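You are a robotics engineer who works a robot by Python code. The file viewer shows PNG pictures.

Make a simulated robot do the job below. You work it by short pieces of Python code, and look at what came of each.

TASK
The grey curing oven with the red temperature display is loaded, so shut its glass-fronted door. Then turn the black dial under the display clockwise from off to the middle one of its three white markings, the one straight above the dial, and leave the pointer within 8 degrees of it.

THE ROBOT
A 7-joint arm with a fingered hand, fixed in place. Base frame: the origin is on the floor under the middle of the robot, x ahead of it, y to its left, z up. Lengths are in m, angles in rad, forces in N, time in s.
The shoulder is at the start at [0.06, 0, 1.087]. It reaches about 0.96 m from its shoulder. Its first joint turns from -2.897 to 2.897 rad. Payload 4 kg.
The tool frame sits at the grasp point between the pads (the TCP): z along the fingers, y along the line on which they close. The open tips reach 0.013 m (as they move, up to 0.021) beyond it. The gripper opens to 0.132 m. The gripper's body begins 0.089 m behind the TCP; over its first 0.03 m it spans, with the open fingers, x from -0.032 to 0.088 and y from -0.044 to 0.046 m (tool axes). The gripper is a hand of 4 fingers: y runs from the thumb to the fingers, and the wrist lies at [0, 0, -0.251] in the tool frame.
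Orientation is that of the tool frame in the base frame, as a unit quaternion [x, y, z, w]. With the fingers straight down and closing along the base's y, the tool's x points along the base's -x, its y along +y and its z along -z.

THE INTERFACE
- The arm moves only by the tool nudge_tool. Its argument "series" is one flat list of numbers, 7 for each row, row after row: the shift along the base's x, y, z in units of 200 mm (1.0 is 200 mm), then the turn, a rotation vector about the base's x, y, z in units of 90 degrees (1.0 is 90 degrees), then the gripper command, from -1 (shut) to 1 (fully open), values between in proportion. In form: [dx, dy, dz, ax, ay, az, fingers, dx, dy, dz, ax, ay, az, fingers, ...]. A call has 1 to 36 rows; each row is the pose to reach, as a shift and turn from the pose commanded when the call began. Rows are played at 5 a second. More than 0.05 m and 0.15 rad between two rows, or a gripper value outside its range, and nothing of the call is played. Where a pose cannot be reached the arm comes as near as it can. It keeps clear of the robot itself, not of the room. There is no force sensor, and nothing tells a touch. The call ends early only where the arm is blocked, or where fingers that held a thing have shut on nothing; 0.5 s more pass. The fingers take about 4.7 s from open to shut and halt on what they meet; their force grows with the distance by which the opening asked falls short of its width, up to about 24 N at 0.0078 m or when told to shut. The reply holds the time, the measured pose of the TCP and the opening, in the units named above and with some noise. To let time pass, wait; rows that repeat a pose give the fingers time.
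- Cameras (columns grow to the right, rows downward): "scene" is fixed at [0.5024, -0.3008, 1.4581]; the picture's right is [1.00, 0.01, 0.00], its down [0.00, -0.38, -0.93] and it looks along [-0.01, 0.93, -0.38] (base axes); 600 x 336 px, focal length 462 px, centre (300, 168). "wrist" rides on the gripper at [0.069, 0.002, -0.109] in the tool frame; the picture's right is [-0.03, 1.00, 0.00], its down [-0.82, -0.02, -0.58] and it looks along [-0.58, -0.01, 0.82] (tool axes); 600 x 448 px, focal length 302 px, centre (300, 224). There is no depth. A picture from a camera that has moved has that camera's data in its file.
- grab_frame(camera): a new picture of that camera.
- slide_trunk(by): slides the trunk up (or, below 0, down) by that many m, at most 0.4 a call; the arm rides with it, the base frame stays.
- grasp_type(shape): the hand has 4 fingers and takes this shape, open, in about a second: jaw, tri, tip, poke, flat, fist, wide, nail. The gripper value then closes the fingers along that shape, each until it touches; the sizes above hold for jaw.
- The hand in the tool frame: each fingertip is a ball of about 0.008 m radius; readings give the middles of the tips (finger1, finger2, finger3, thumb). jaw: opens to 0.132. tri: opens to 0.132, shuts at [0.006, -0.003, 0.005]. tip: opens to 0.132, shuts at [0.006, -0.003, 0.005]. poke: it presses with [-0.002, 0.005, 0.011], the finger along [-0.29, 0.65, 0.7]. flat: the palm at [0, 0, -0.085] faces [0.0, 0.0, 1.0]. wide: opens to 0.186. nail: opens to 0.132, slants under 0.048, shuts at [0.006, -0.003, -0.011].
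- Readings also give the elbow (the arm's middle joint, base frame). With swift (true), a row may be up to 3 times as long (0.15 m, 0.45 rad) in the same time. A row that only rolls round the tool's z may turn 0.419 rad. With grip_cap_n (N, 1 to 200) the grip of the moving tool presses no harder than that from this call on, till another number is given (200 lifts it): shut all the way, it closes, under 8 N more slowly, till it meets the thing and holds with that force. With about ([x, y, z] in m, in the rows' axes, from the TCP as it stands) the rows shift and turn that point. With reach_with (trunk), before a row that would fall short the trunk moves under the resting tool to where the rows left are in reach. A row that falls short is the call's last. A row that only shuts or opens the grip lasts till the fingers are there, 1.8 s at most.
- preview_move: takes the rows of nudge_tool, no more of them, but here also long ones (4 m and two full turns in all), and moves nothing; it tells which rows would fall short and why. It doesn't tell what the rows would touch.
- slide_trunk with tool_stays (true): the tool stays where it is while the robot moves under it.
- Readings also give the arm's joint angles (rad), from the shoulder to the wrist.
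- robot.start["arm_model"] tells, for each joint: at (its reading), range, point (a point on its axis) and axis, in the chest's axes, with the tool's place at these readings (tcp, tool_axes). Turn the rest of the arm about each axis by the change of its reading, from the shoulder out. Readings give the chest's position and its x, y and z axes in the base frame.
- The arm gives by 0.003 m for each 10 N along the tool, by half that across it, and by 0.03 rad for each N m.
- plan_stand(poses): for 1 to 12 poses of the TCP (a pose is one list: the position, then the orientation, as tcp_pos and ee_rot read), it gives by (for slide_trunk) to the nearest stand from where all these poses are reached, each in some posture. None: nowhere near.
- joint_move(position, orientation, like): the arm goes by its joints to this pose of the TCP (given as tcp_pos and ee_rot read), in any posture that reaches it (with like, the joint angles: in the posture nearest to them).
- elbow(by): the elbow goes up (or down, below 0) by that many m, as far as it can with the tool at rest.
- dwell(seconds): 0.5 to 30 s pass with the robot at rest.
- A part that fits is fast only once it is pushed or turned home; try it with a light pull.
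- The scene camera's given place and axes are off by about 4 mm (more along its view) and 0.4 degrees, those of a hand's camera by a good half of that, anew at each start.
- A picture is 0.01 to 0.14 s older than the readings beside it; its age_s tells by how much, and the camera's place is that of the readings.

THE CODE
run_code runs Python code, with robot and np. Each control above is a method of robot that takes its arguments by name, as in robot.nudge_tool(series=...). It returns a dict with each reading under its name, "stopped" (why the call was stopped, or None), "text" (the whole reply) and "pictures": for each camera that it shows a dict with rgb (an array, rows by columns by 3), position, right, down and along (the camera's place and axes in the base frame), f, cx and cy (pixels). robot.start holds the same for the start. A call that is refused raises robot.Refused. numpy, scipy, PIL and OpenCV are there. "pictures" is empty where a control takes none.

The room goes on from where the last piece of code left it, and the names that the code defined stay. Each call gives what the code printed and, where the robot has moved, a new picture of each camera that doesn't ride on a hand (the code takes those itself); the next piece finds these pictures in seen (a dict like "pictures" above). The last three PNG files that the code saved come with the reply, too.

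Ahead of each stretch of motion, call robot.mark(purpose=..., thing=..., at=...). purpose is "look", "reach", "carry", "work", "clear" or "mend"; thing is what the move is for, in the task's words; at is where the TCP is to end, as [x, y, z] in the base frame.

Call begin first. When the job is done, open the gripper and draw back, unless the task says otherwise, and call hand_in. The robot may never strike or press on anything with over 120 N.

Request:
begin()

```text
The code runs in /workdir/runs/start0.
t: 0.0
tcp_pos: [0.2824, 0.3131, 1.2786]
ee_rot: [-0.001, 1.0, 0.0, 0.0]
gripper_width: 0.1318
shape: jaw
fingertips: [[0.0184, 0.0735, 0.0042], [-0.0182, 0.0749, 0.0051], [-0.0179, -0.0747, 0.0049], [0.018, -0.0737, 0.0048]]
joint angles: [-0.888, 0.063, 0.068, 1.389, -0.005, 1.689, -0.614]
elbow: [0.095, 0.0484, 1.4514]
trunk travel left (down, up): [-0.532, 0.058]
chest position: [0.0002, 0.0002, 1.0868]
chest axes: [[1.0, 0.0, -0.0001], [0.0, 1.0, -0.0001], [0.0001, 0.0001, 1.0]]
at 0 s; pictures: scene
```

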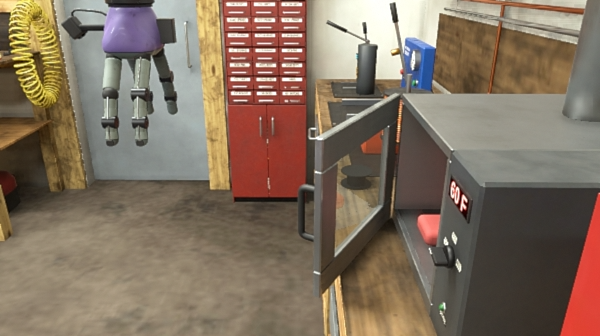

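```python
from PIL import Image
import json
print({k:(v if k!='pictures' else list(v)) for k,v in robot.start.items()})
def save(p,name,s=2,crop=None):
    im=Image.fromarray(p['rgb'].astype(np.uint8))
    if crop: im=im.crop(crop)
    im.resize((int(im.width*s),int(im.height*s)),Image.BICUBIC).save(name)
S0=robot.grab_frame(camera='scene')['pictures']['scene']
W0=robot.grab_frame(camera='wrist')['pictures']['wrist']
for p in (S0,W0): print({k:v for k,v in p.items() if k!='rgb'})
save(S0,'s0.png',4,(280,60,600,336)); save(W0,'w0.png',2)
```

```text
{'stopped': None, 'text': 't: 0.0\ntcp_pos: [0.2824, 0.3131, 1.2786]\nee_rot: [-0.001, 1.0, 0.0, 0.0]\ngripper_width: 0.1318\nshape: jaw\nfingertips: [[0.0184, 0.0735, 0.0042], [-0.0182, 0.0749, 0.0051], [-0.0179, -0.0747, 0.0049], [0.018, -0.0737, 0.0048]]\njoint angles: [-0.888, 0.063, 0.068, 1.389, -0.005, 1.689, -0.614]\nelbow: [0.095, 0.0484, 1.4514]\ntrunk travel left (down, up): [-0.532, 0.058]\nchest position: [0.0002, 0.0002, 1.0868]\nchest axes: [[1.0, 0.0, -0.0001], [0.0, 1.0, -0.0001], [0.0001, 0.0001, 1.0]]', 't': 0.0, 'tcp_pos': [0.2824, 0.3131, 1.2786], 'ee_rot': [-0.001, 1.0, 0.0, 0.0], 'gripper_width': 0.1318, 'shape': 'jaw', 'fingertips': [[0.0184, 0.0735, 0.0042], [-0.0182, 0.0749, 0.0051], [-0.0179, -0.0747, 0.0049], [0.018, -0.0737, 0.0048]], 'joint angles': [-0.888, 0.063, 0.068, 1.389, -0.005, 1.689, -0.614], 'elbow': [0.095, 0.0484, 1.4514], 'trunk travel left (down, up)': [-0.532, 0.058], 'chest position': [0.0002, 0.0002, 1.0868], 'chest axes': [[1.0, 0.0, -0.0001], [0.0, 1.0, -0.0001], [0.0001, 0.0001, 1.0]], 'pictures': ['scene', 'wrist'], 'arm_model': {'at': [-0.8882, 0.06318, 0.06877, 1.38858, -0.00454, 1.68983, -0.61436], 'range': [[-2.86234, 2.86234], [-1.46608, 2.05949], [-2.56563, 2.56563], [0.03491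, 2.56563], [-2.86234, 2.86234], [-2.00713, 2.00713], [-3.00197, 3.00197]], 'point': [[0.0599, -0.0001, -0.1654], [0.0599, -0.0001, 0.0002], [0.0643, 0.0053, 0.1109], [0.0961, 0.0486, 0.3667], [0.1542, 0.1306, 0.4166], [0.2828, 0.3129, 0.4433], [0.2828, 0.3129, 0.3733]], 'axis': [[0.0001, 0.0001, -1.0], [-0.7759, 0.6308, 0.0], [0.0397, 0.0489, 0.998], [-0.8174, 0.576, 0.0043], [0.5724, 0.8113, 0.119], [-0.8171, 0.5765, -0.0001], [0.0002, 0.0001, -1.0]], 'slides': [False, False, False, False, False, False, False], 'tcp': [0.2828, 0.3129, 0.192], 'tool_axes': [[-1.0, 0.0, -0.0002], [0.0, 1.0, 0.0001], [0.0002, 0.0001, -1.0]]}}
{'position': array([ 0.5024, -0.3008,  1.4581]), 'right': array([1.    , 0.0078, 0.    ]), 'down': array([ 0.0029, -0.3768, -0.9263]), 'along': array([-0.0072,  0.9263, -0.3768]), 'f': 461.6, 'cx': 300.0, 'cy': 168.0, 'age_s': 0.083}
{'position': array([0.2139, 0.3156, 1.3871]), 'right': array([2.500e-02, 9.997e-01, 3.000e-04]), 'down': array([ 0.8165, -0.0206,  0.577 ]), 'along': array([ 0.5768, -0.0142, -0.8167]), 'f': 301.9, 'cx': 300.0, 'cy': 224.0, 'age_s': 0.085}
at 0 s; pictures: s0.png, w0.png
```

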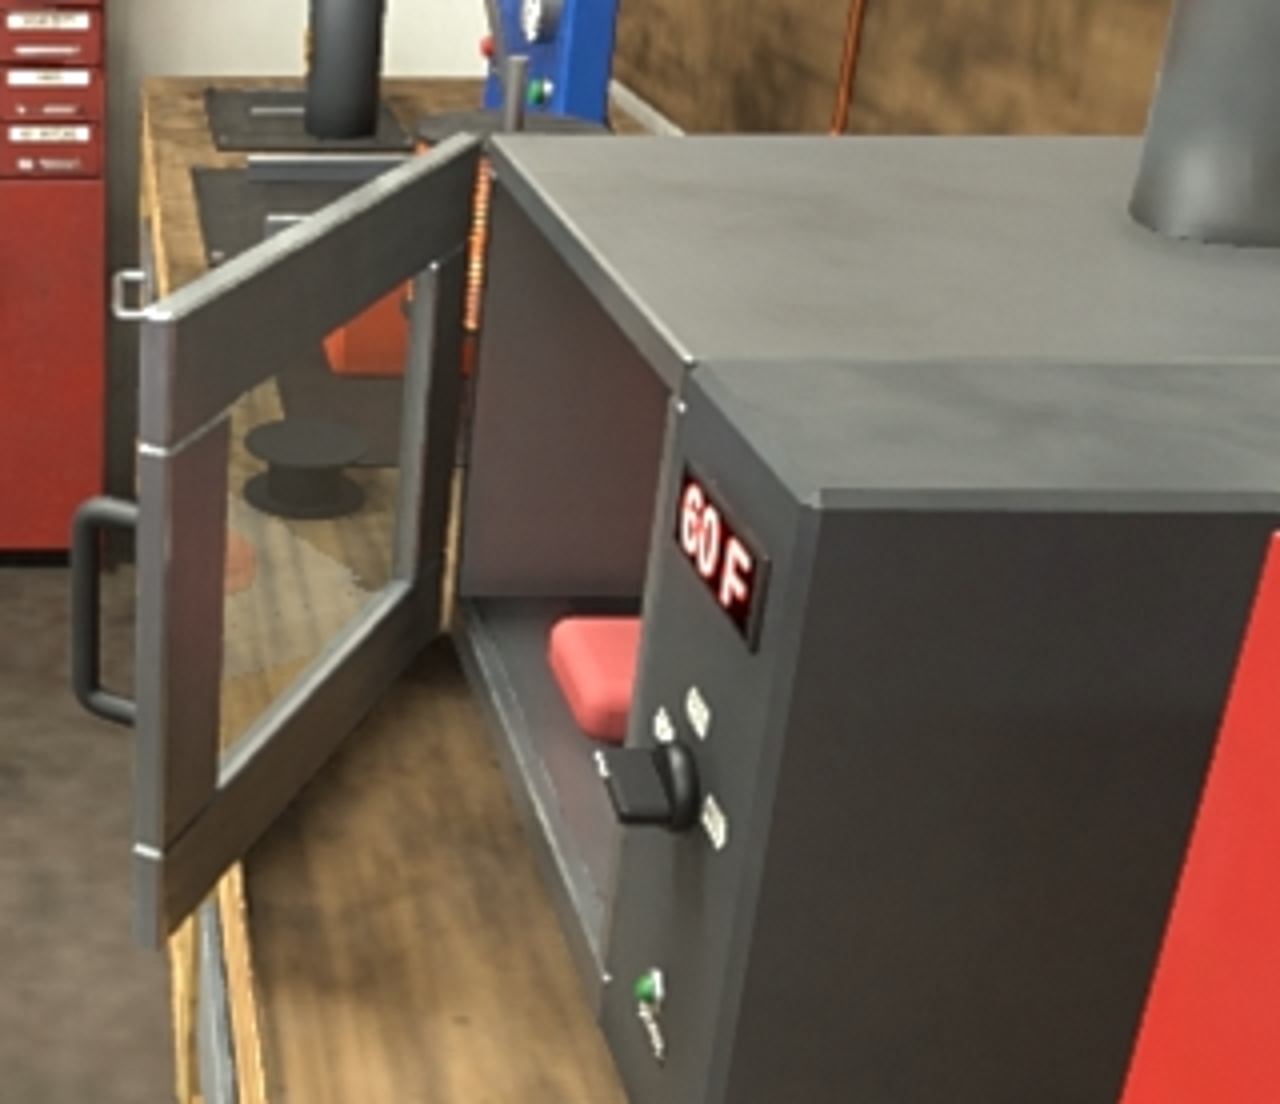

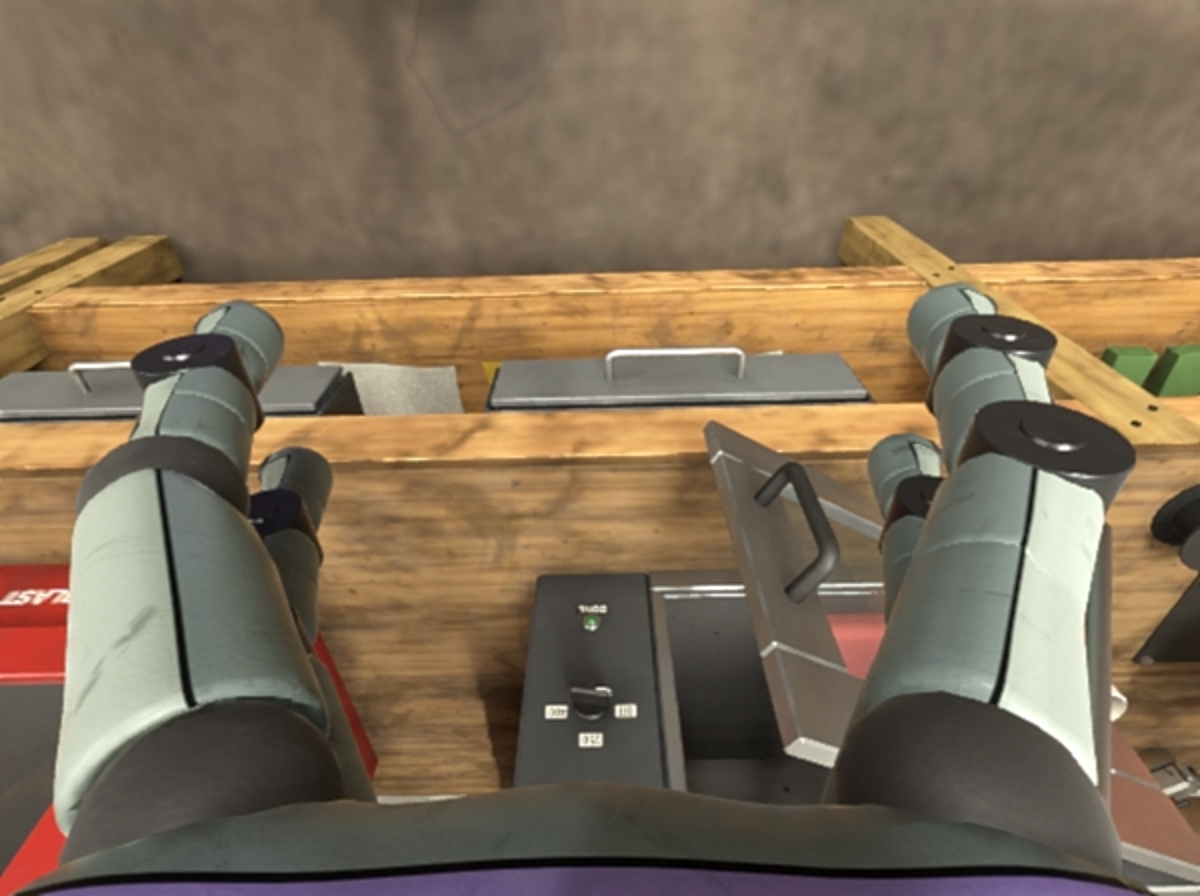

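```python
def ray(p,u,v):
    d=p['along']+p['right']*(u-p['cx'])/p['f']+p['down']*(v-p['cy'])/p['f']
    return np.array(p['position']),d/np.linalg.norm(d)
def tri(*obs):
    A=np.zeros((3,3));b=np.zeros(3);R=[]
    for p,u,v in obs:
        o,d=ray(p,u,v);M=np.eye(3)-np.outer(d,d);A+=M;b+=M@o;R.append((M,o))
    X=np.linalg.solve(A,b)
    return X,[round(float(np.linalg.norm(M@(X-o))),4) for M,o in R]
def proj(p,X):
    d=np.array(X)-p['position'];z=d@p['along']
    return np.array([p['cx']+p['f']*(d@p['right'])/z,p['cy']+p['f']*(d@p['down'])/z])
def hit(p,u,v,ax,val):
    o,d=ray(p,u,v);return o+d*(val-o[ax])/d[ax]
np.set_printoptions(precision=4,suppress=True)
F={'off':((663,722),(626,711)),'250':((698,711),(591,740)),'400':((713,822),(556,712)),'lamp':((648,988),(591,623)),
'doortop':((155,316),(797,748)),'doorbot':((150,945),(711,425)),'seam_hi':((153,451),(770,648)),'seam_lo':((148,851),(716,456)),'h_top':((92,517),(828,555)),'h_bot':((90,700),(792,470)),'ptr':((601,762),(603,691)),
'panel_bl':((600,1015),(648,574))}
for k,(s,w) in F.items():
    print(k,*tri((S0,280+s[0]/4,60+s[1]/4),(W0,w[0]/2,w[1]/2)))
save(W0,'w0c.png',6,(240,200,450,400))
save(S0,'s0c.png',10,(410,210,490,290))
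```

```text
off [0.7249 0.327  1.0794] [0.0016, 0.0016]
250 [0.7263 0.2952 1.1042] [0.0007, 0.0007]
400 [0.7255 0.263  1.0777] [0.0004, 0.0004]
lamp [0.7222 0.2935 0.9805] [0.0004, 0.0004]
doortop [0.5273 0.4111 1.2194] [0.0, 0.0]
doorbot [0.5295 0.4134 0.9067] [0.0004, 0.0004]
seam_hi [0.5269 0.4112 1.1591] [0.001, 0.001]
seam_lo [0.5272 0.4097 0.9612] [0.0012, 0.0012]
h_top [0.5014 0.4571 1.1075] [0.001, 0.001]
h_bot [0.5016 0.4574 1.0139] [0.0005, 0.0005]
ptr [0.6966 0.3063 1.0757] [0.0001, 0.0001]
panel_bl [0.7258 0.3576 0.9127] [0.0011, 0.0011]
at 0 s; pictures: w0c.png, s0c.png
```

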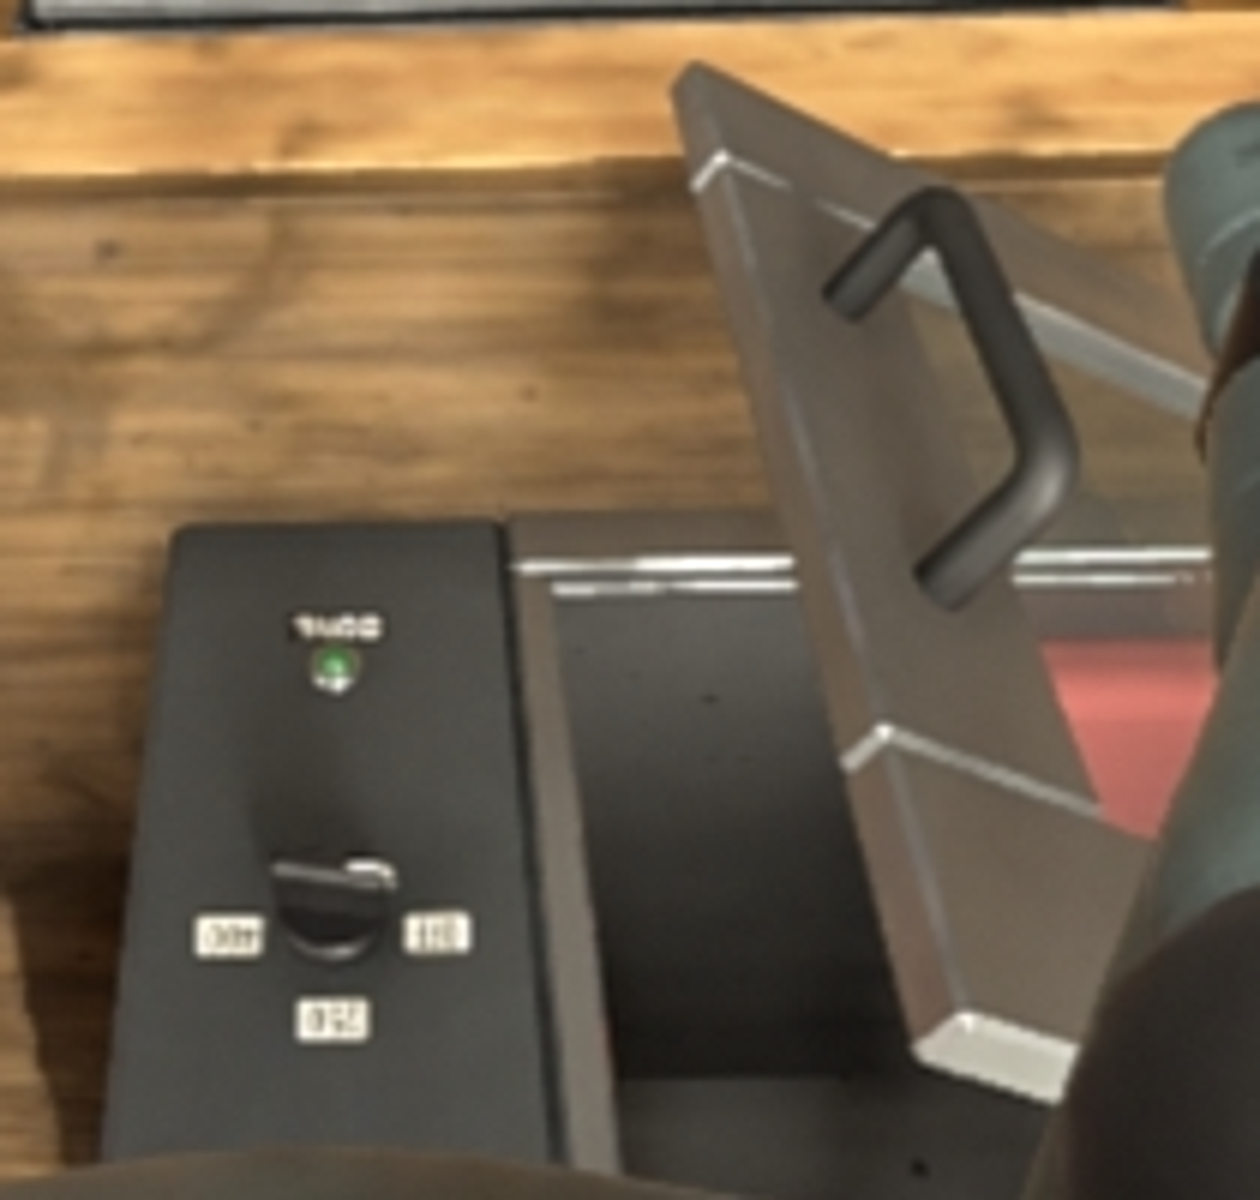

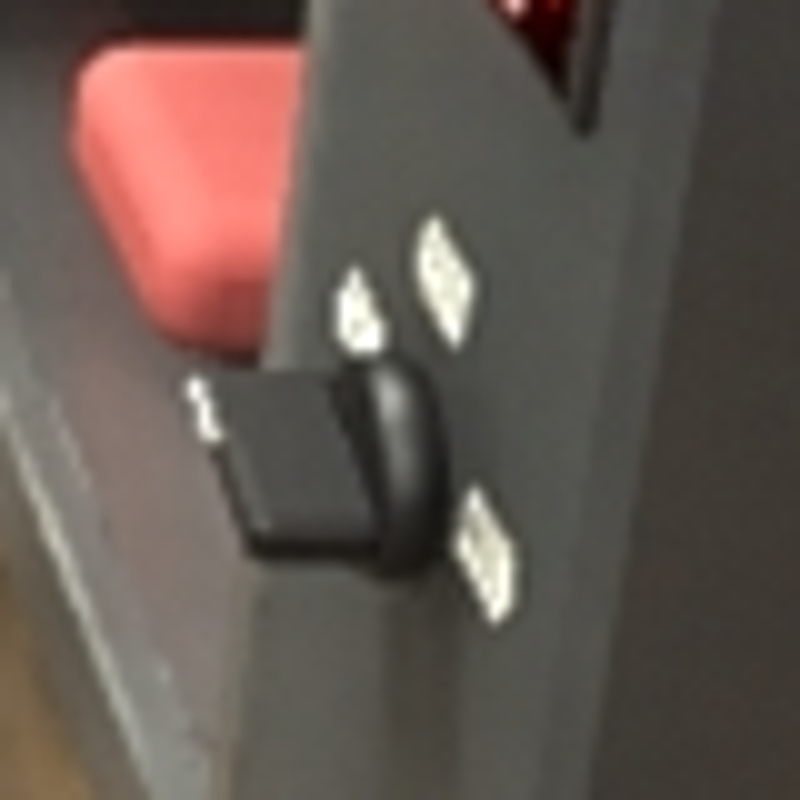

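```python
from scipy.spatial.transform import Rotation as R, Slerp
def sc(u,v): return (280+u/4,60+v/4)
for n,uv in {'door top hinge end':(472,136),'oven top front left':(492,140),'oven top front mid':(692,362),'panel top right':(815,495),'door top free':(155,314)}.items():
    print(n,hit(S0,*sc(*uv),2,1.22),hit(S0,*sc(*uv),0,0.725))
print('door bottom hinge end',hit(S0,*sc(440,632),2,0.907))
def wc(u,v): return (240+u/6,200+v/6)
for n,uv,z in [('top outer corner',(965,1018),1.22),('top inner corner',(917,1052),1.22),('top outer far',(1075,1048),1.22),('seam hi a',(886,732),1.159),('seam hi b',(1098,808),1.159),('seam lo a',(722,157),.961),('bot a',(697,62),.907),('bot b',(1160,290),.907)]:
    print(n,hit(W0,*wc(*uv),2,z))
print('handle feet',hit(W0,*wc(935,590),2,1.1075),hit(W0,*wc(840,305),2,1.014))
print('oven bottom',hit(W0,*wc(175,527),0,.725),hit(W0,*wc(500,522),0,.725),hit(W0,*wc(770,512),0,.725))
print('sill',hit(W0,*wc(520,568),0,.725),hit(W0,*wc(1200,555),0,.725))
p0=np.array(robot.start['tcp_pos']);R0=R.from_quat(robot.start['ee_rot'])
RA=R.from_matrix(np.array([[0,1,0],[0,0,1],[1,0,0]]).T)
RB=R.from_matrix(np.array([[0,-1,0],[0,0,-1],[1,0,0]]).T)
def rows(poses,p0,R0):
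    out=[]
    for p,Rr,g in poses:
        out+=list((np.array(p)-p0)/0.2)+list((Rr*R0.inv()).as_rotvec()/(np.pi/2))+[g]
    return [float(x) for x in out]
Rx=lambda a:R.from_rotvec([np.radians(a),0,0])
for RR in (RA,RB):
    ps=[([0.49,0.46,1.17],RR,-.5),([0.70,0.39,1.17],RR,-.5),([0.64,0.295,1.078],RR,-.5),([0.70,0.295,1.078],RR,-.5),([0.70,0.295,1.078],Rx(90)*RR,-.5)]
    print(robot.preview_move(series=rows(ps,p0,R0)))
```

```text
door top hinge end [0.7158 0.73   1.22  ] [0.725  0.7743 1.2098]
oven top front left [0.7252 0.7202 1.22  ] [0.725  0.7195 1.2202]
oven top front mid [0.7283 0.3564 1.22  ] [0.725  0.3469 1.2235]
panel top right [0.7303 0.2335 1.22  ] [0.725  0.221  1.2256]
door top free [0.5273 0.4119 1.22  ] [ 0.725   6.0669 -0.6692]
door bottom hinge end [0.7196 0.7237 0.907 ]
top outer corner [0.5179 0.4118 1.22  ]
top inner corner [0.5288 0.4052 1.22  ]
top outer far [0.5282 0.4326 1.22  ]
seam hi a [0.5217 0.4132 1.159 ]
seam hi b [0.548  0.4609 1.159 ]
seam lo a [0.5221 0.4128 0.961 ]
bot a [0.5241 0.414  0.907 ]
bot b [0.6214 0.581  0.907 ]
handle feet [0.5396 0.4392 1.1075] [0.5337 0.4369 1.014 ]
oven bottom [0.725  0.233  0.9117] [0.725  0.3557 0.9121] [0.725  0.4576 0.9094]
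sill [0.725  0.3616 0.9347] [0.725  0.6094 0.9341]
{'stopped': None, 'text': 'every row is in reach\nfingertips at the last pose, as now bent (base frame): [[0.706, 0.221, 1.096], [0.706, 0.221, 1.06], [0.706, 0.369, 1.06], [0.706, 0.369, 1.096]]', 'every row is in reach': '', 'fingertips at the last pose, as now bent (base frame)': [[0.706, 0.221, 1.096], [0.706, 0.221, 1.06], [0.706, 0.369, 1.06], [0.706, 0.369, 1.096]], 'pictures': {}}
{'stopped': None, 'text': 'every row is in reach\nfingertips at the last pose, as now bent (base frame): [[0.706, 0.369, 1.06], [0.706, 0.369, 1.096], [0.706, 0.221, 1.096], [0.706, 0.221, 1.06]]', 'every row is in reach': '', 'fingertips at the last pose, as now bent (base frame)': [[0.706, 0.369, 1.06], [0.706, 0.369, 1.096], [0.706, 0.221, 1.096], [0.706, 0.221, 1.06]], 'pictures': {}}
at 0 s; pictures: scene
```

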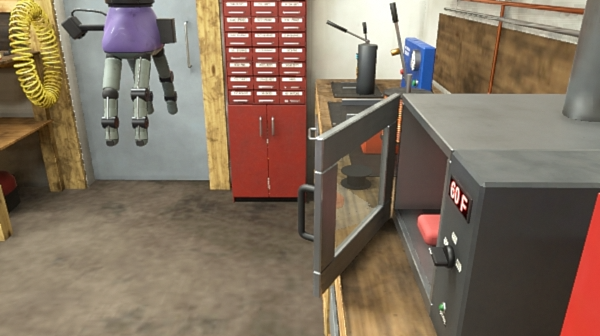

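```python
AM=robot.start['arm_model'];q0=np.array(AM['at']);CH=np.array(robot.start['chest position'])
def fk(q,pts=False):
    Rm=np.eye(3);t=np.zeros(3);P=[]
    for i in range(7):
        a=np.array(AM['axis'][i]);a/=np.linalg.norm(a);c=np.array(AM['point'][i])
        P.append(Rm@c+t+CH)
        Ri=R.from_rotvec(a*(q[i]-q0[i])).as_matrix()
        t=Rm@(c-Ri@c)+t;Rm=Rm@Ri
    p=Rm@np.array(AM['tcp'])+t+CH;Rt=R.from_matrix(Rm@np.array(AM['tool_axes']).T)
    return (p,Rt,P) if pts else (p,Rt)
def ik(p,Rt,q):
    q=q.copy()
    for _ in range(30):
        a,b=fk(q);e=np.r_[p-a,(Rt*b.inv()).as_rotvec()]
        if np.linalg.norm(e)<1e-5:break
        J=np.zeros((6,7))
        for i in range(7):
            qq=q.copy();qq[i]+=1e-5;c,d=fk(qq);J[:,i]=np.r_[c-a,(d*b.inv()).as_rotvec()]/1e-5
        q+=np.linalg.pinv(J)@e
    return q
def lin(a,b,n):
    s=Slerp([0,1],R.concatenate([a[1],b[1]]))
    return [(np.array(a[0])*(1-t)+np.array(b[0])*t,s(t),a[2]*(1-t)+b[2]*t) for t in np.linspace(0,1,n+1)[1:]]
Rz=lambda a:R.from_rotvec([0,0,np.radians(a)])
Ry=lambda a:R.from_rotvec([0,np.radians(a),0])
for RR in (RA,RB):
    ps=[(p0,R0,1),([0.49,0.46,1.17],Rz(-15)*RR,-.5),([0.70,0.39,1.17],RR,-.5),([0.64,0.295,1.078],RR,-.5),([0.70,0.295,1.078],RR,-.5),([0.70,0.295,1.078],Rx(90)*RR,-.5)]
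    q=q0.copy()
    for a,b in zip(ps[:-1],ps[1:]):
        for p,Rr,g in lin(a,b,15): q=ik(p,Rr,q)
        print(q.round(2),fk(q,True)[2][3])
    print()
```

```text
[-1.16  0.72  0.11  1.5  -1.67  1.56  2.22] [0.1661 0.2508 1.3398]
[-0.79  0.7  -0.01  1.53 -2.12  0.98  2.41] [0.2482 0.1904 1.3447]
[-0.76  0.66 -0.03  2.   -2.35  1.21  2.82] [0.2482 0.1758 1.3549]
[-0.69  0.74 -0.06  1.83 -2.4   1.1   2.79] [0.2747 0.175  1.3347]
[-0.41  0.77  0.32  1.83 -2.47  1.24  4.19] [0.3135 0.1237 1.3289]

[-1.25  0.72 -0.04  1.5  -1.6   1.49 -0.92] [0.1461 0.2579 1.3402]
[-0.9   0.71 -0.16  1.53 -2.08  0.92 -0.68] [0.2328 0.206  1.3435]
[-0.87  0.67 -0.18  2.   -2.33  1.15 -0.26] [0.2315 0.1944 1.3532]
[-0.8   0.75 -0.2   1.83 -2.37  1.05 -0.28] [0.2597 0.1947 1.3325]
[-0.52  0.75  0.17  1.83 -2.44  1.19  1.12] [0.2983 0.1439 1.3332]
at 0 s; pictures: none, as the robot has not moved
```

```python
H=np.array([0.718,0.725]);OFF=0.0115;SC=0.3675-0.030;ZC=1.187
G=-1+2*0.027/0.132
def doorpose(th,gap=0,tipz=0.009):
    t=np.radians(th);u=np.array([-np.sin(t),-np.cos(t)]);n=np.array([-np.cos(t),np.sin(t)])
    c=H+SC*u+(OFF+0.008+gap)*n
    Rt=Rz(-max(th,0)/2)*RB
    return (np.r_[c,ZC]-Rt.apply([0.018,0,tipz]),Rt,G)
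cur=[p0,R0,1.0]
def go(poses,**kw):
    global cur,last
    r=robot.nudge_tool(series=rows(poses,cur[0],cur[1]),**kw)
    cur=list(poses[-1]);last=r
    print(r['stopped']);print(r['text']);return r
def ease(n,k=0.25):
    t=(np.arange(n)+.5)/n;v=np.minimum(1,np.minimum(t,1-t)/k);s=np.cumsum(v);return s/s[-1]
def seg(a,b,n,k=0.25):
    s=Slerp([0,1],R.concatenate([a[1],b[1]]))
    return [(np.array(a[0])*(1-t)+np.array(b[0])*t,s(min(t,1)),a[2]*(1-t)+b[2]*t) for t in ease(n,k)]
pre=doorpose(30.5,0.022);print(pre[0])
path=seg(cur,pre,20,0.2)
print(robot.preview_move(series=rows(path,cur[0],cur[1]))['text'])
robot.mark(purpose='reach',thing='glass-fronted oven door',at=[float(x) for x in pre[0]])
r=go(path)
W1=robot.grab_frame(camera='wrist')['pictures']['wrist'];save(W1,'w1.png',2)
```

```text
[0.507 0.475 1.187]
every row is in reach
fingertips at the last pose, as now bent (base frame): [[0.508, 0.456, 1.113], [0.517, 0.491, 1.113], [0.517, 0.491, 1.261], [0.508, 0.456, 1.261]]
None
t: 4.5
tcp_pos: [0.5068, 0.4735, 1.1871]
ee_rot: [-0.428, 0.563, -0.562, 0.43]
gripper_width: 0.0273
shape: jaw
fingertips: [[0.0178, 0.0201, 0.0052], [-0.0188, 0.0197, 0.0045], [-0.0183, -0.0203, 0.0047], [0.0173, -0.0203, 0.0051]]
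joint angles: [-1.248, 0.75, -0.063, 1.388, -1.59, 1.463, -0.998]
elbow: [0.1493, 0.262, 1.331]
joints allow a turn about the tool's z of: [4.014, -1.92]
trunk travel left (down, up): [-0.532, 0.058]
chest position: [0.0002, 0.0002, 1.0868]
chest axes: [[1.0, 0.0, -0.0001], [0.0, 1.0, -0.0001], [0.0001, 0.0001, 1.0]]
at 4 s; pictures: scene, w1.png
```

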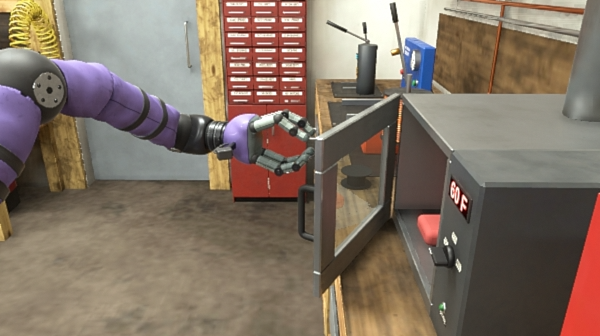

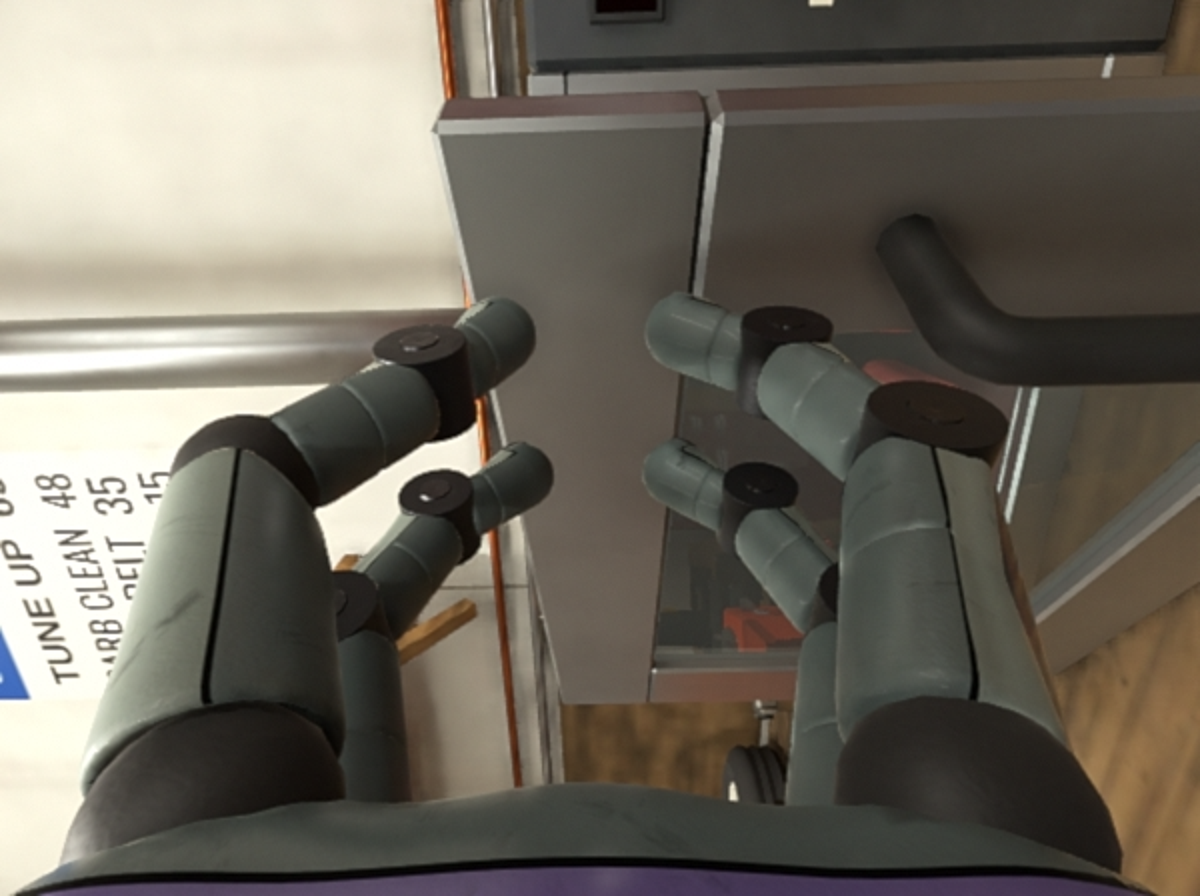

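```python
print('seam outer',*tri((W0,*wc(886,732)),(W1,711/2,122/2)))
print('seam window',*tri((W0,*wc(1098,808)),(W1,686/2,335/2)))
print('top outer',*tri((W0,*wc(965,1018)),(W1,439/2,133/2)))
print('sill',*tri((W0,*wc(520,568)),(W1,1110/2,57/2),(S0,*sc(607,977))))
print('panel bottom',*tri((W0,*wc(500,524)),(W1,1163/2,46/2)))
print('panel top',*tri((S0,*sc(692,368)),(W1,532/2,70/2)))
print('hinge end top',*tri((S0,*sc(466,134)),(W1,562/2,703/2)))
print('window top hinge side',*tri((S0,*sc(428,266)),(W1,653/2,668/2)))
save(seen['scene'],'s1.png',6,(200,80,420,250))
```

```text
seam outer [0.5247 0.416  1.1587] [0.0026, 0.0026]
seam window [0.5474 0.4633 1.1604] [0.0028, 0.0028]
top outer [0.5264 0.4164 1.2164] [0.0022, 0.0022]
sill [0.7301 0.3635 0.9306] [0.0015, 0.0023, 0.0013]
panel bottom [0.7468 0.3575 0.8937] [0.0007, 0.0007]
panel top [0.7306 0.3625 1.2163] [0.0009, 0.0009]
hinge end top [0.7148 0.7439 1.2188] [0.0009, 0.0009]
window top hinge side [0.689  0.6934 1.157 ] [0.0023, 0.0023]
at 4 s; pictures: s1.png
```

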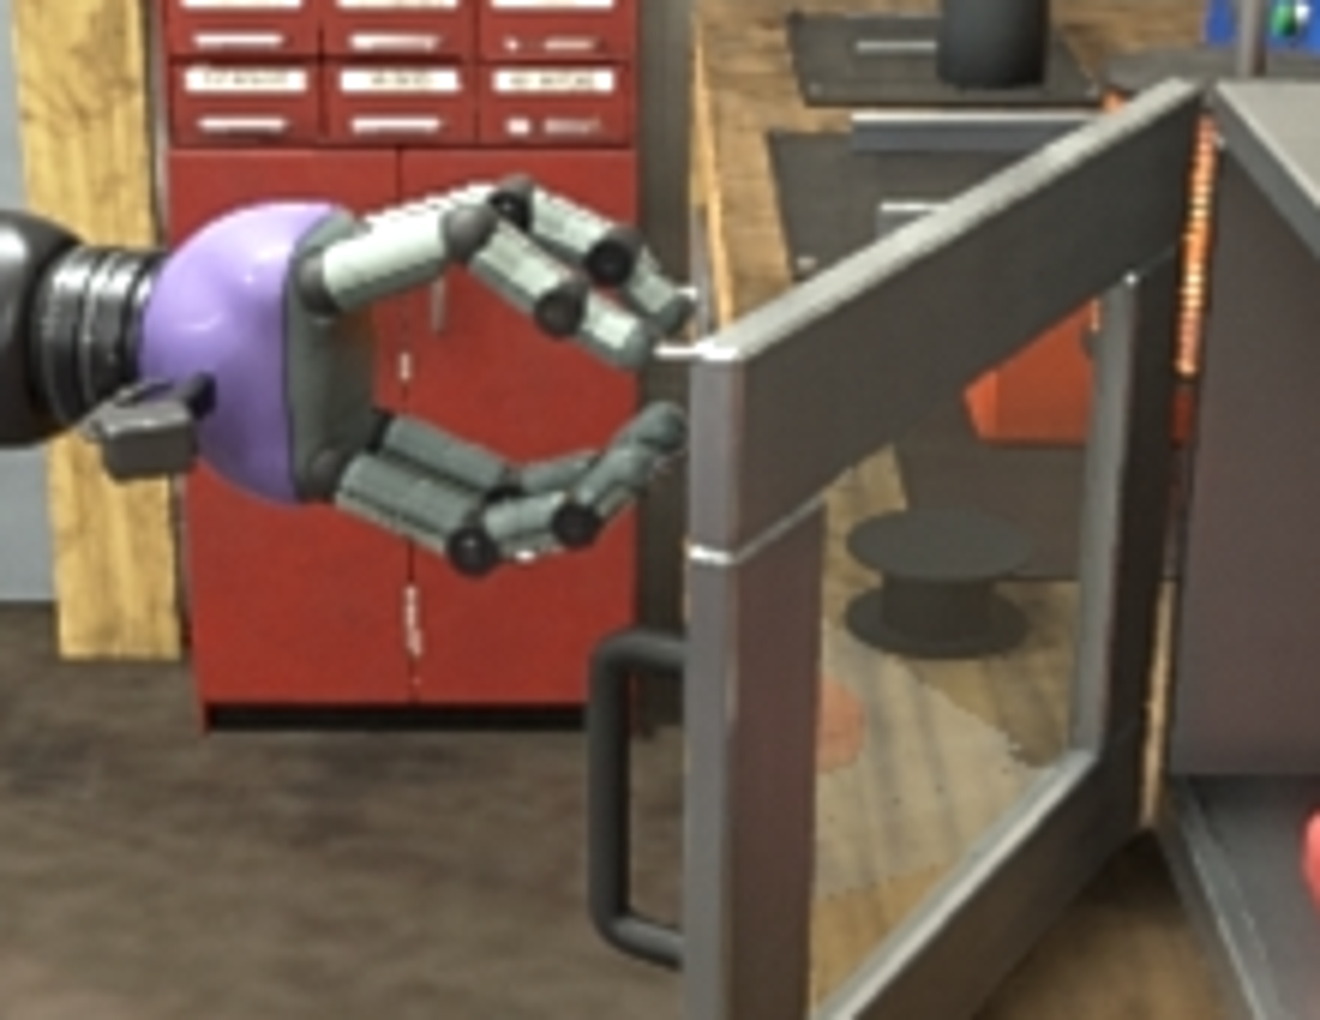

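```python
ths=33.7+(-1.0-33.7)*ease(18,0.3)
path=[doorpose(t,0,0.005) for t in ths]
# keep the yaw continuous with the present one
path=[(p,Rz(-15.25*max(t,0)/33.7)*RB,g) for (p,_,g),t in zip(path,ths)]
print(path[0][0],path[-1][0])
robot.mark(purpose='work',thing='glass-fronted oven door',at=[float(x) for x in path[-1][0]])
r=go(path)
W2=robot.grab_frame(camera='wrist')['pictures']['wrist'];save(W2,'w2.png',2)
S2=robot.grab_frame(camera='scene')['pictures']['scene'];save(S2,'s2.png',5,(330,80,530,336))
```

```text
[0.5161 0.4728 1.187 ] [0.6994 0.4052 1.187 ]
None
t: 8.6
tcp_pos: [0.6975, 0.4036, 1.1863]
ee_rot: [-0.499, 0.5, -0.5, 0.501]
gripper_width: 0.0273
shape: jaw
fingertips: [[0.018, 0.0223, 0.0044], [-0.0188, 0.0213, 0.0048], [-0.0176, -0.021, 0.0053], [0.0173, -0.0203, 0.0051]]
joint angles: [-0.922, 0.709, -0.178, 1.48, -2.019, 0.895, -0.752]
elbow: [0.2302, 0.2103, 1.3421]
joints allow a turn about the tool's z of: [4.014, -2.443]
trunk travel left (down, up): [-0.532, 0.058]
chest position: [-0.0003, 0.0001, 1.0868]
chest axes: [[1.0, 0.0, 0.0003], [0.0, 1.0, 0.0], [-0.0003, 0.0, 1.0]]
at 9 s; pictures: scene, w2.png, s2.png
```

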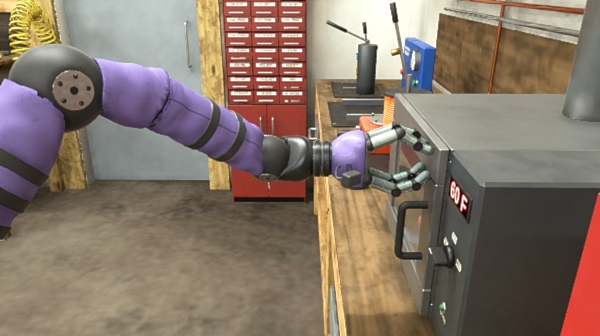

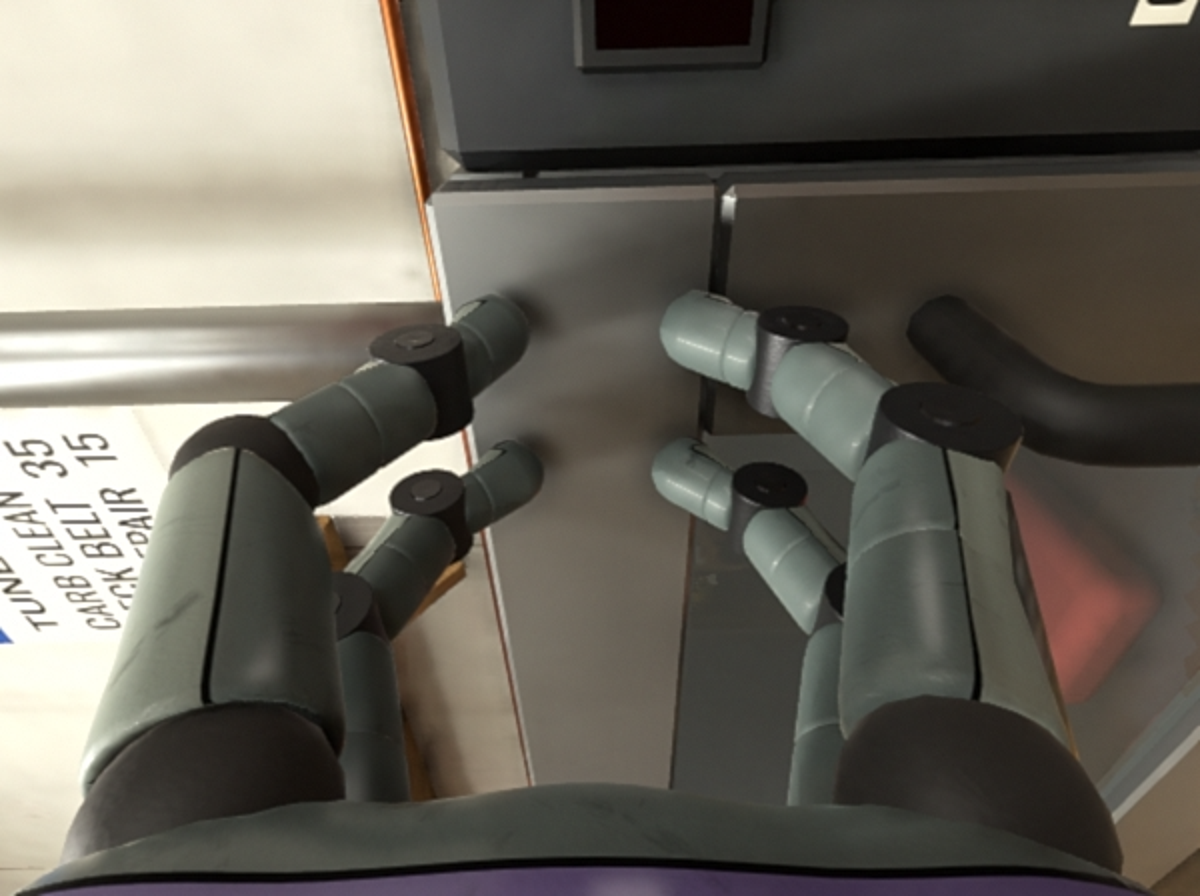

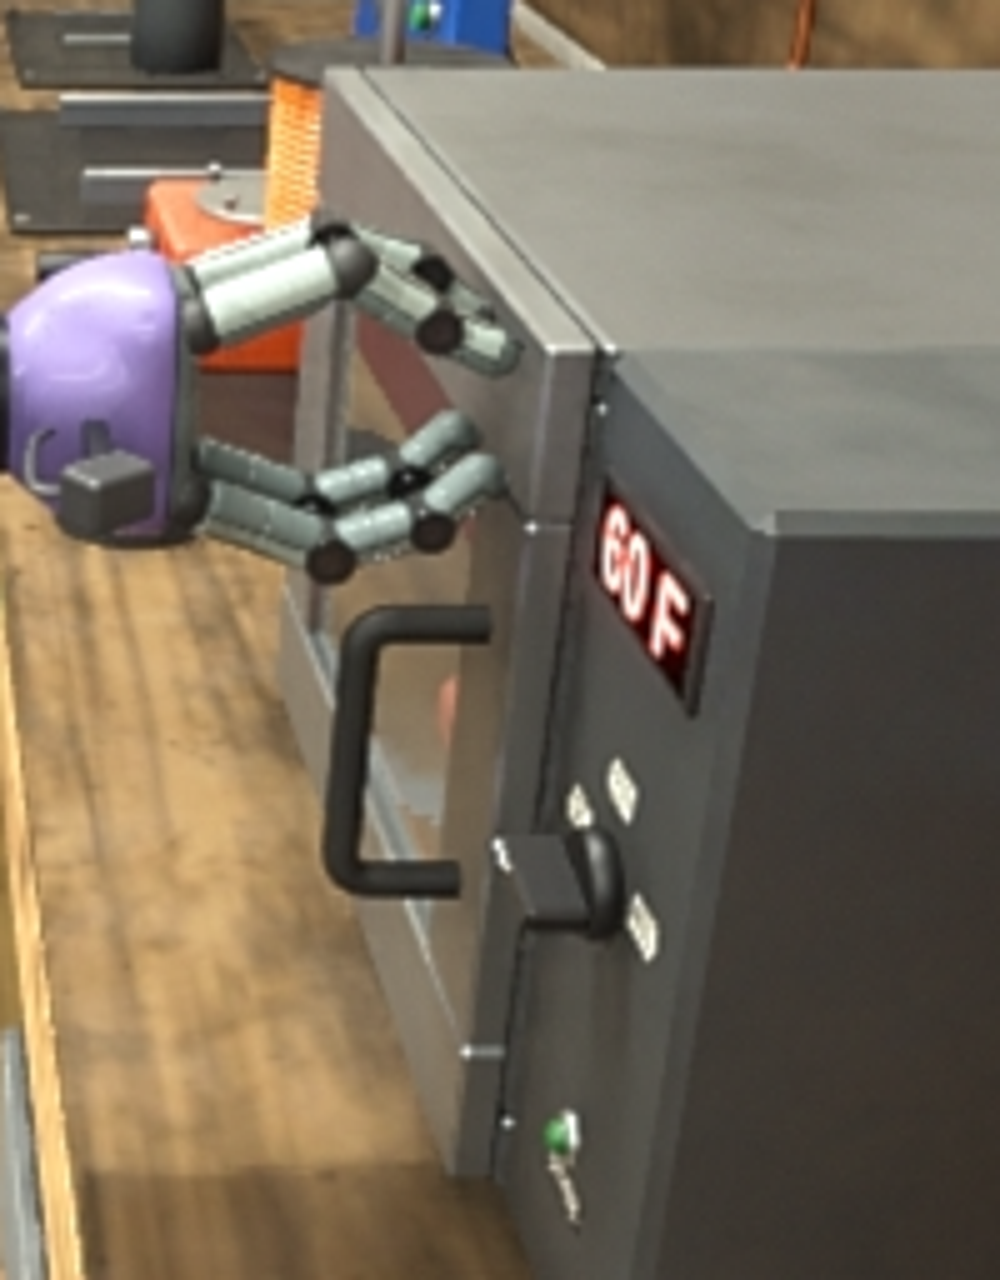

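```python
def avg(cam,n=6):
    ps=[robot.grab_frame(camera=cam)['pictures'][cam] for _ in range(n)]
    p=dict(ps[0]);p['rgb']=np.mean([q['rgb'].astype(float) for q in ps],0)
    for k in('position','right','down','along'):p[k]=np.mean([q[k] for q in ps],0)
    return p
S2=avg('scene');save(S2,'s2z.png',12,(385,85,475,175))
def s2(u,v):return (330+u/5,80+v/5)
for n,uv in {'door outer hinge':(325,70),'door outer free':(550,350),'gap hinge':(361,70),'gap free':(600,349)}.items():print(n,hit(S2,*s2(*uv),2,1.218))
g=S2['rgb'].mean(2)
for v in (96,104,112,120,128,136,144):
    u=int(round(402.2+(v-94)*(450-402.2)/(149.8-94)));print(v,u,g[v,u-5:u+6].round())
print('off label edge',hit(W2,1161/2,25/2,0,0.726))
```

```text
door outer hinge [0.7108 0.7386 1.218 ]
door outer free [0.711 0.364 1.218]
gap hinge [0.7272 0.7387 1.218 ]
gap free [0.7265 0.3651 1.218 ]
96 404 [189. 189. 190. 183. 157. 145. 167. 174. 174. 173. 173.]
104 411 [198. 200. 204. 197. 154. 145. 176. 178. 173. 170. 169.]
112 418 [192. 193. 196. 190. 151. 155. 185. 180. 168. 167. 166.]
120 424 [193. 193. 194. 198. 189. 138. 141. 174. 174. 165. 164.]
128 431 [189. 188. 189. 191. 180. 132. 141. 176. 179. 170. 167.]
136 438 [179. 180. 180. 184. 174. 131. 148. 188. 186. 169. 164.]
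144 445 [187. 187. 189. 192. 180. 131. 149. 188. 185. 167. 161.]
off label edge [0.726 0.339 1.081]
at 9 s; pictures: s2z.png
```

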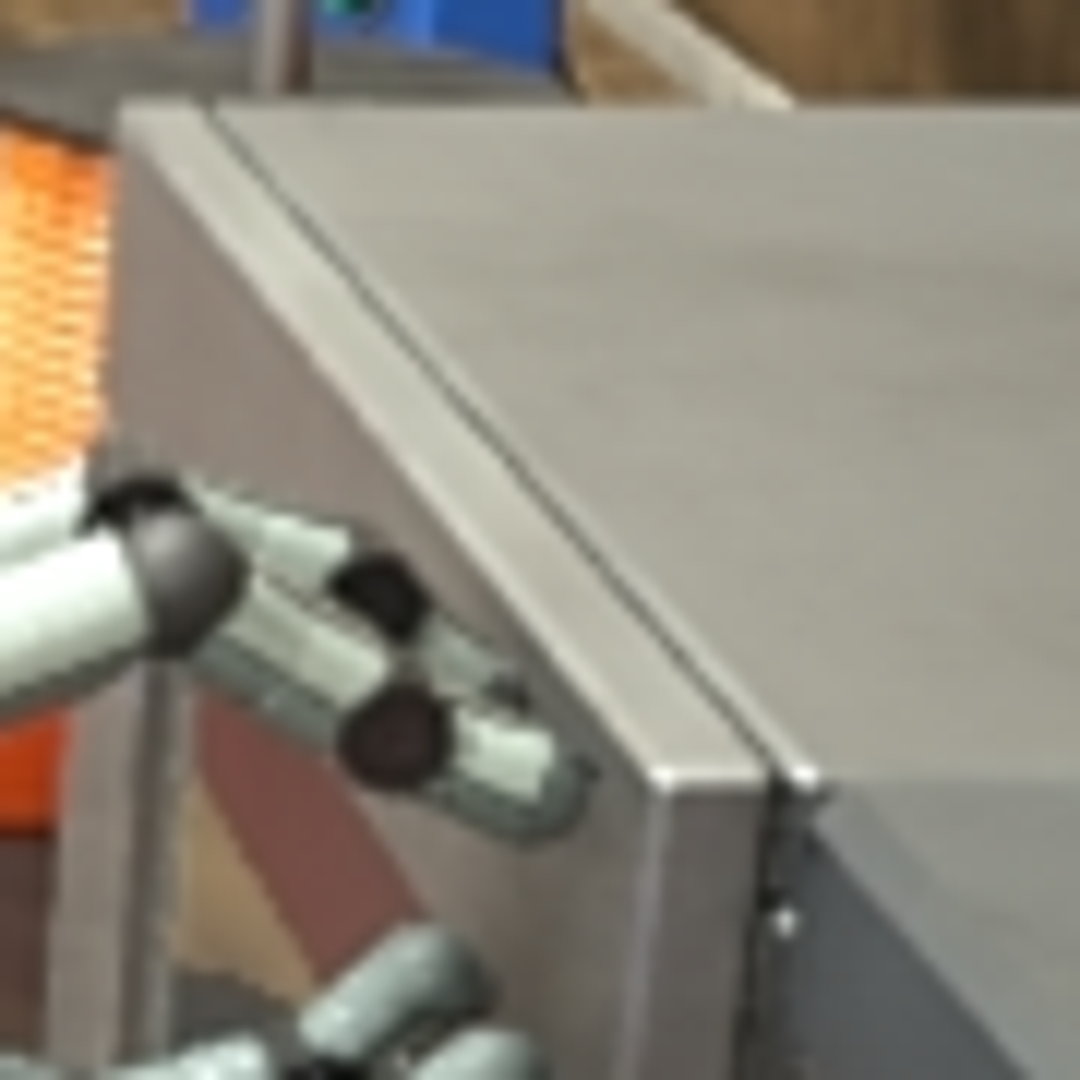

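```python
def bez(P,t):
    P=[np.array(p,float) for p in P]
    while len(P)>1:P=[a*(1-t)+b*t for a,b in zip(P[:-1],P[1:])]
    return P[0]
P=[cur[0],[0.645,0.395,1.192],[0.635,0.29,1.14],[0.670,0.296,1.078]]
path=[(bez(P,t),RB,G) for t in ease(10,0.3)]
robot.mark(purpose='reach',thing='black dial',at=P[-1])
r=go(path)
W3=avg('wrist');save(W3,'w3.png',2);save(W3,'w3z.png',6,(210,80,390,260))
S3=avg('scene');save(S3,'s3.png',6,(330,130,500,330))
```

```text
None
t: 11.2
tcp_pos: [0.6713, 0.296, 1.0779]
ee_rot: [-0.499, 0.5, -0.5, 0.501]
gripper_width: 0.0274
shape: jaw
fingertips: [[0.0175, 0.02, 0.0046], [-0.0186, 0.0227, 0.0046], [-0.0176, -0.021, 0.0053], [0.0173, -0.0203, 0.0051]]
joint angles: [-0.846, 0.716, -0.204, 1.913, -2.351, 1.096, -0.262]
elbow: [0.2459, 0.1953, 1.3441]
joints allow a turn about the tool's z of: [4.189, -4.189]
trunk travel left (down, up): [-0.532, 0.058]
chest position: [0.0002, 0.0002, 1.0868]
chest axes: [[1.0, 0.0, -0.0001], [0.0, 1.0, -0.0001], [0.0001, 0.0001, 1.0]]
at 11 s; pictures: scene, w3.png, w3z.png, s3.png
```

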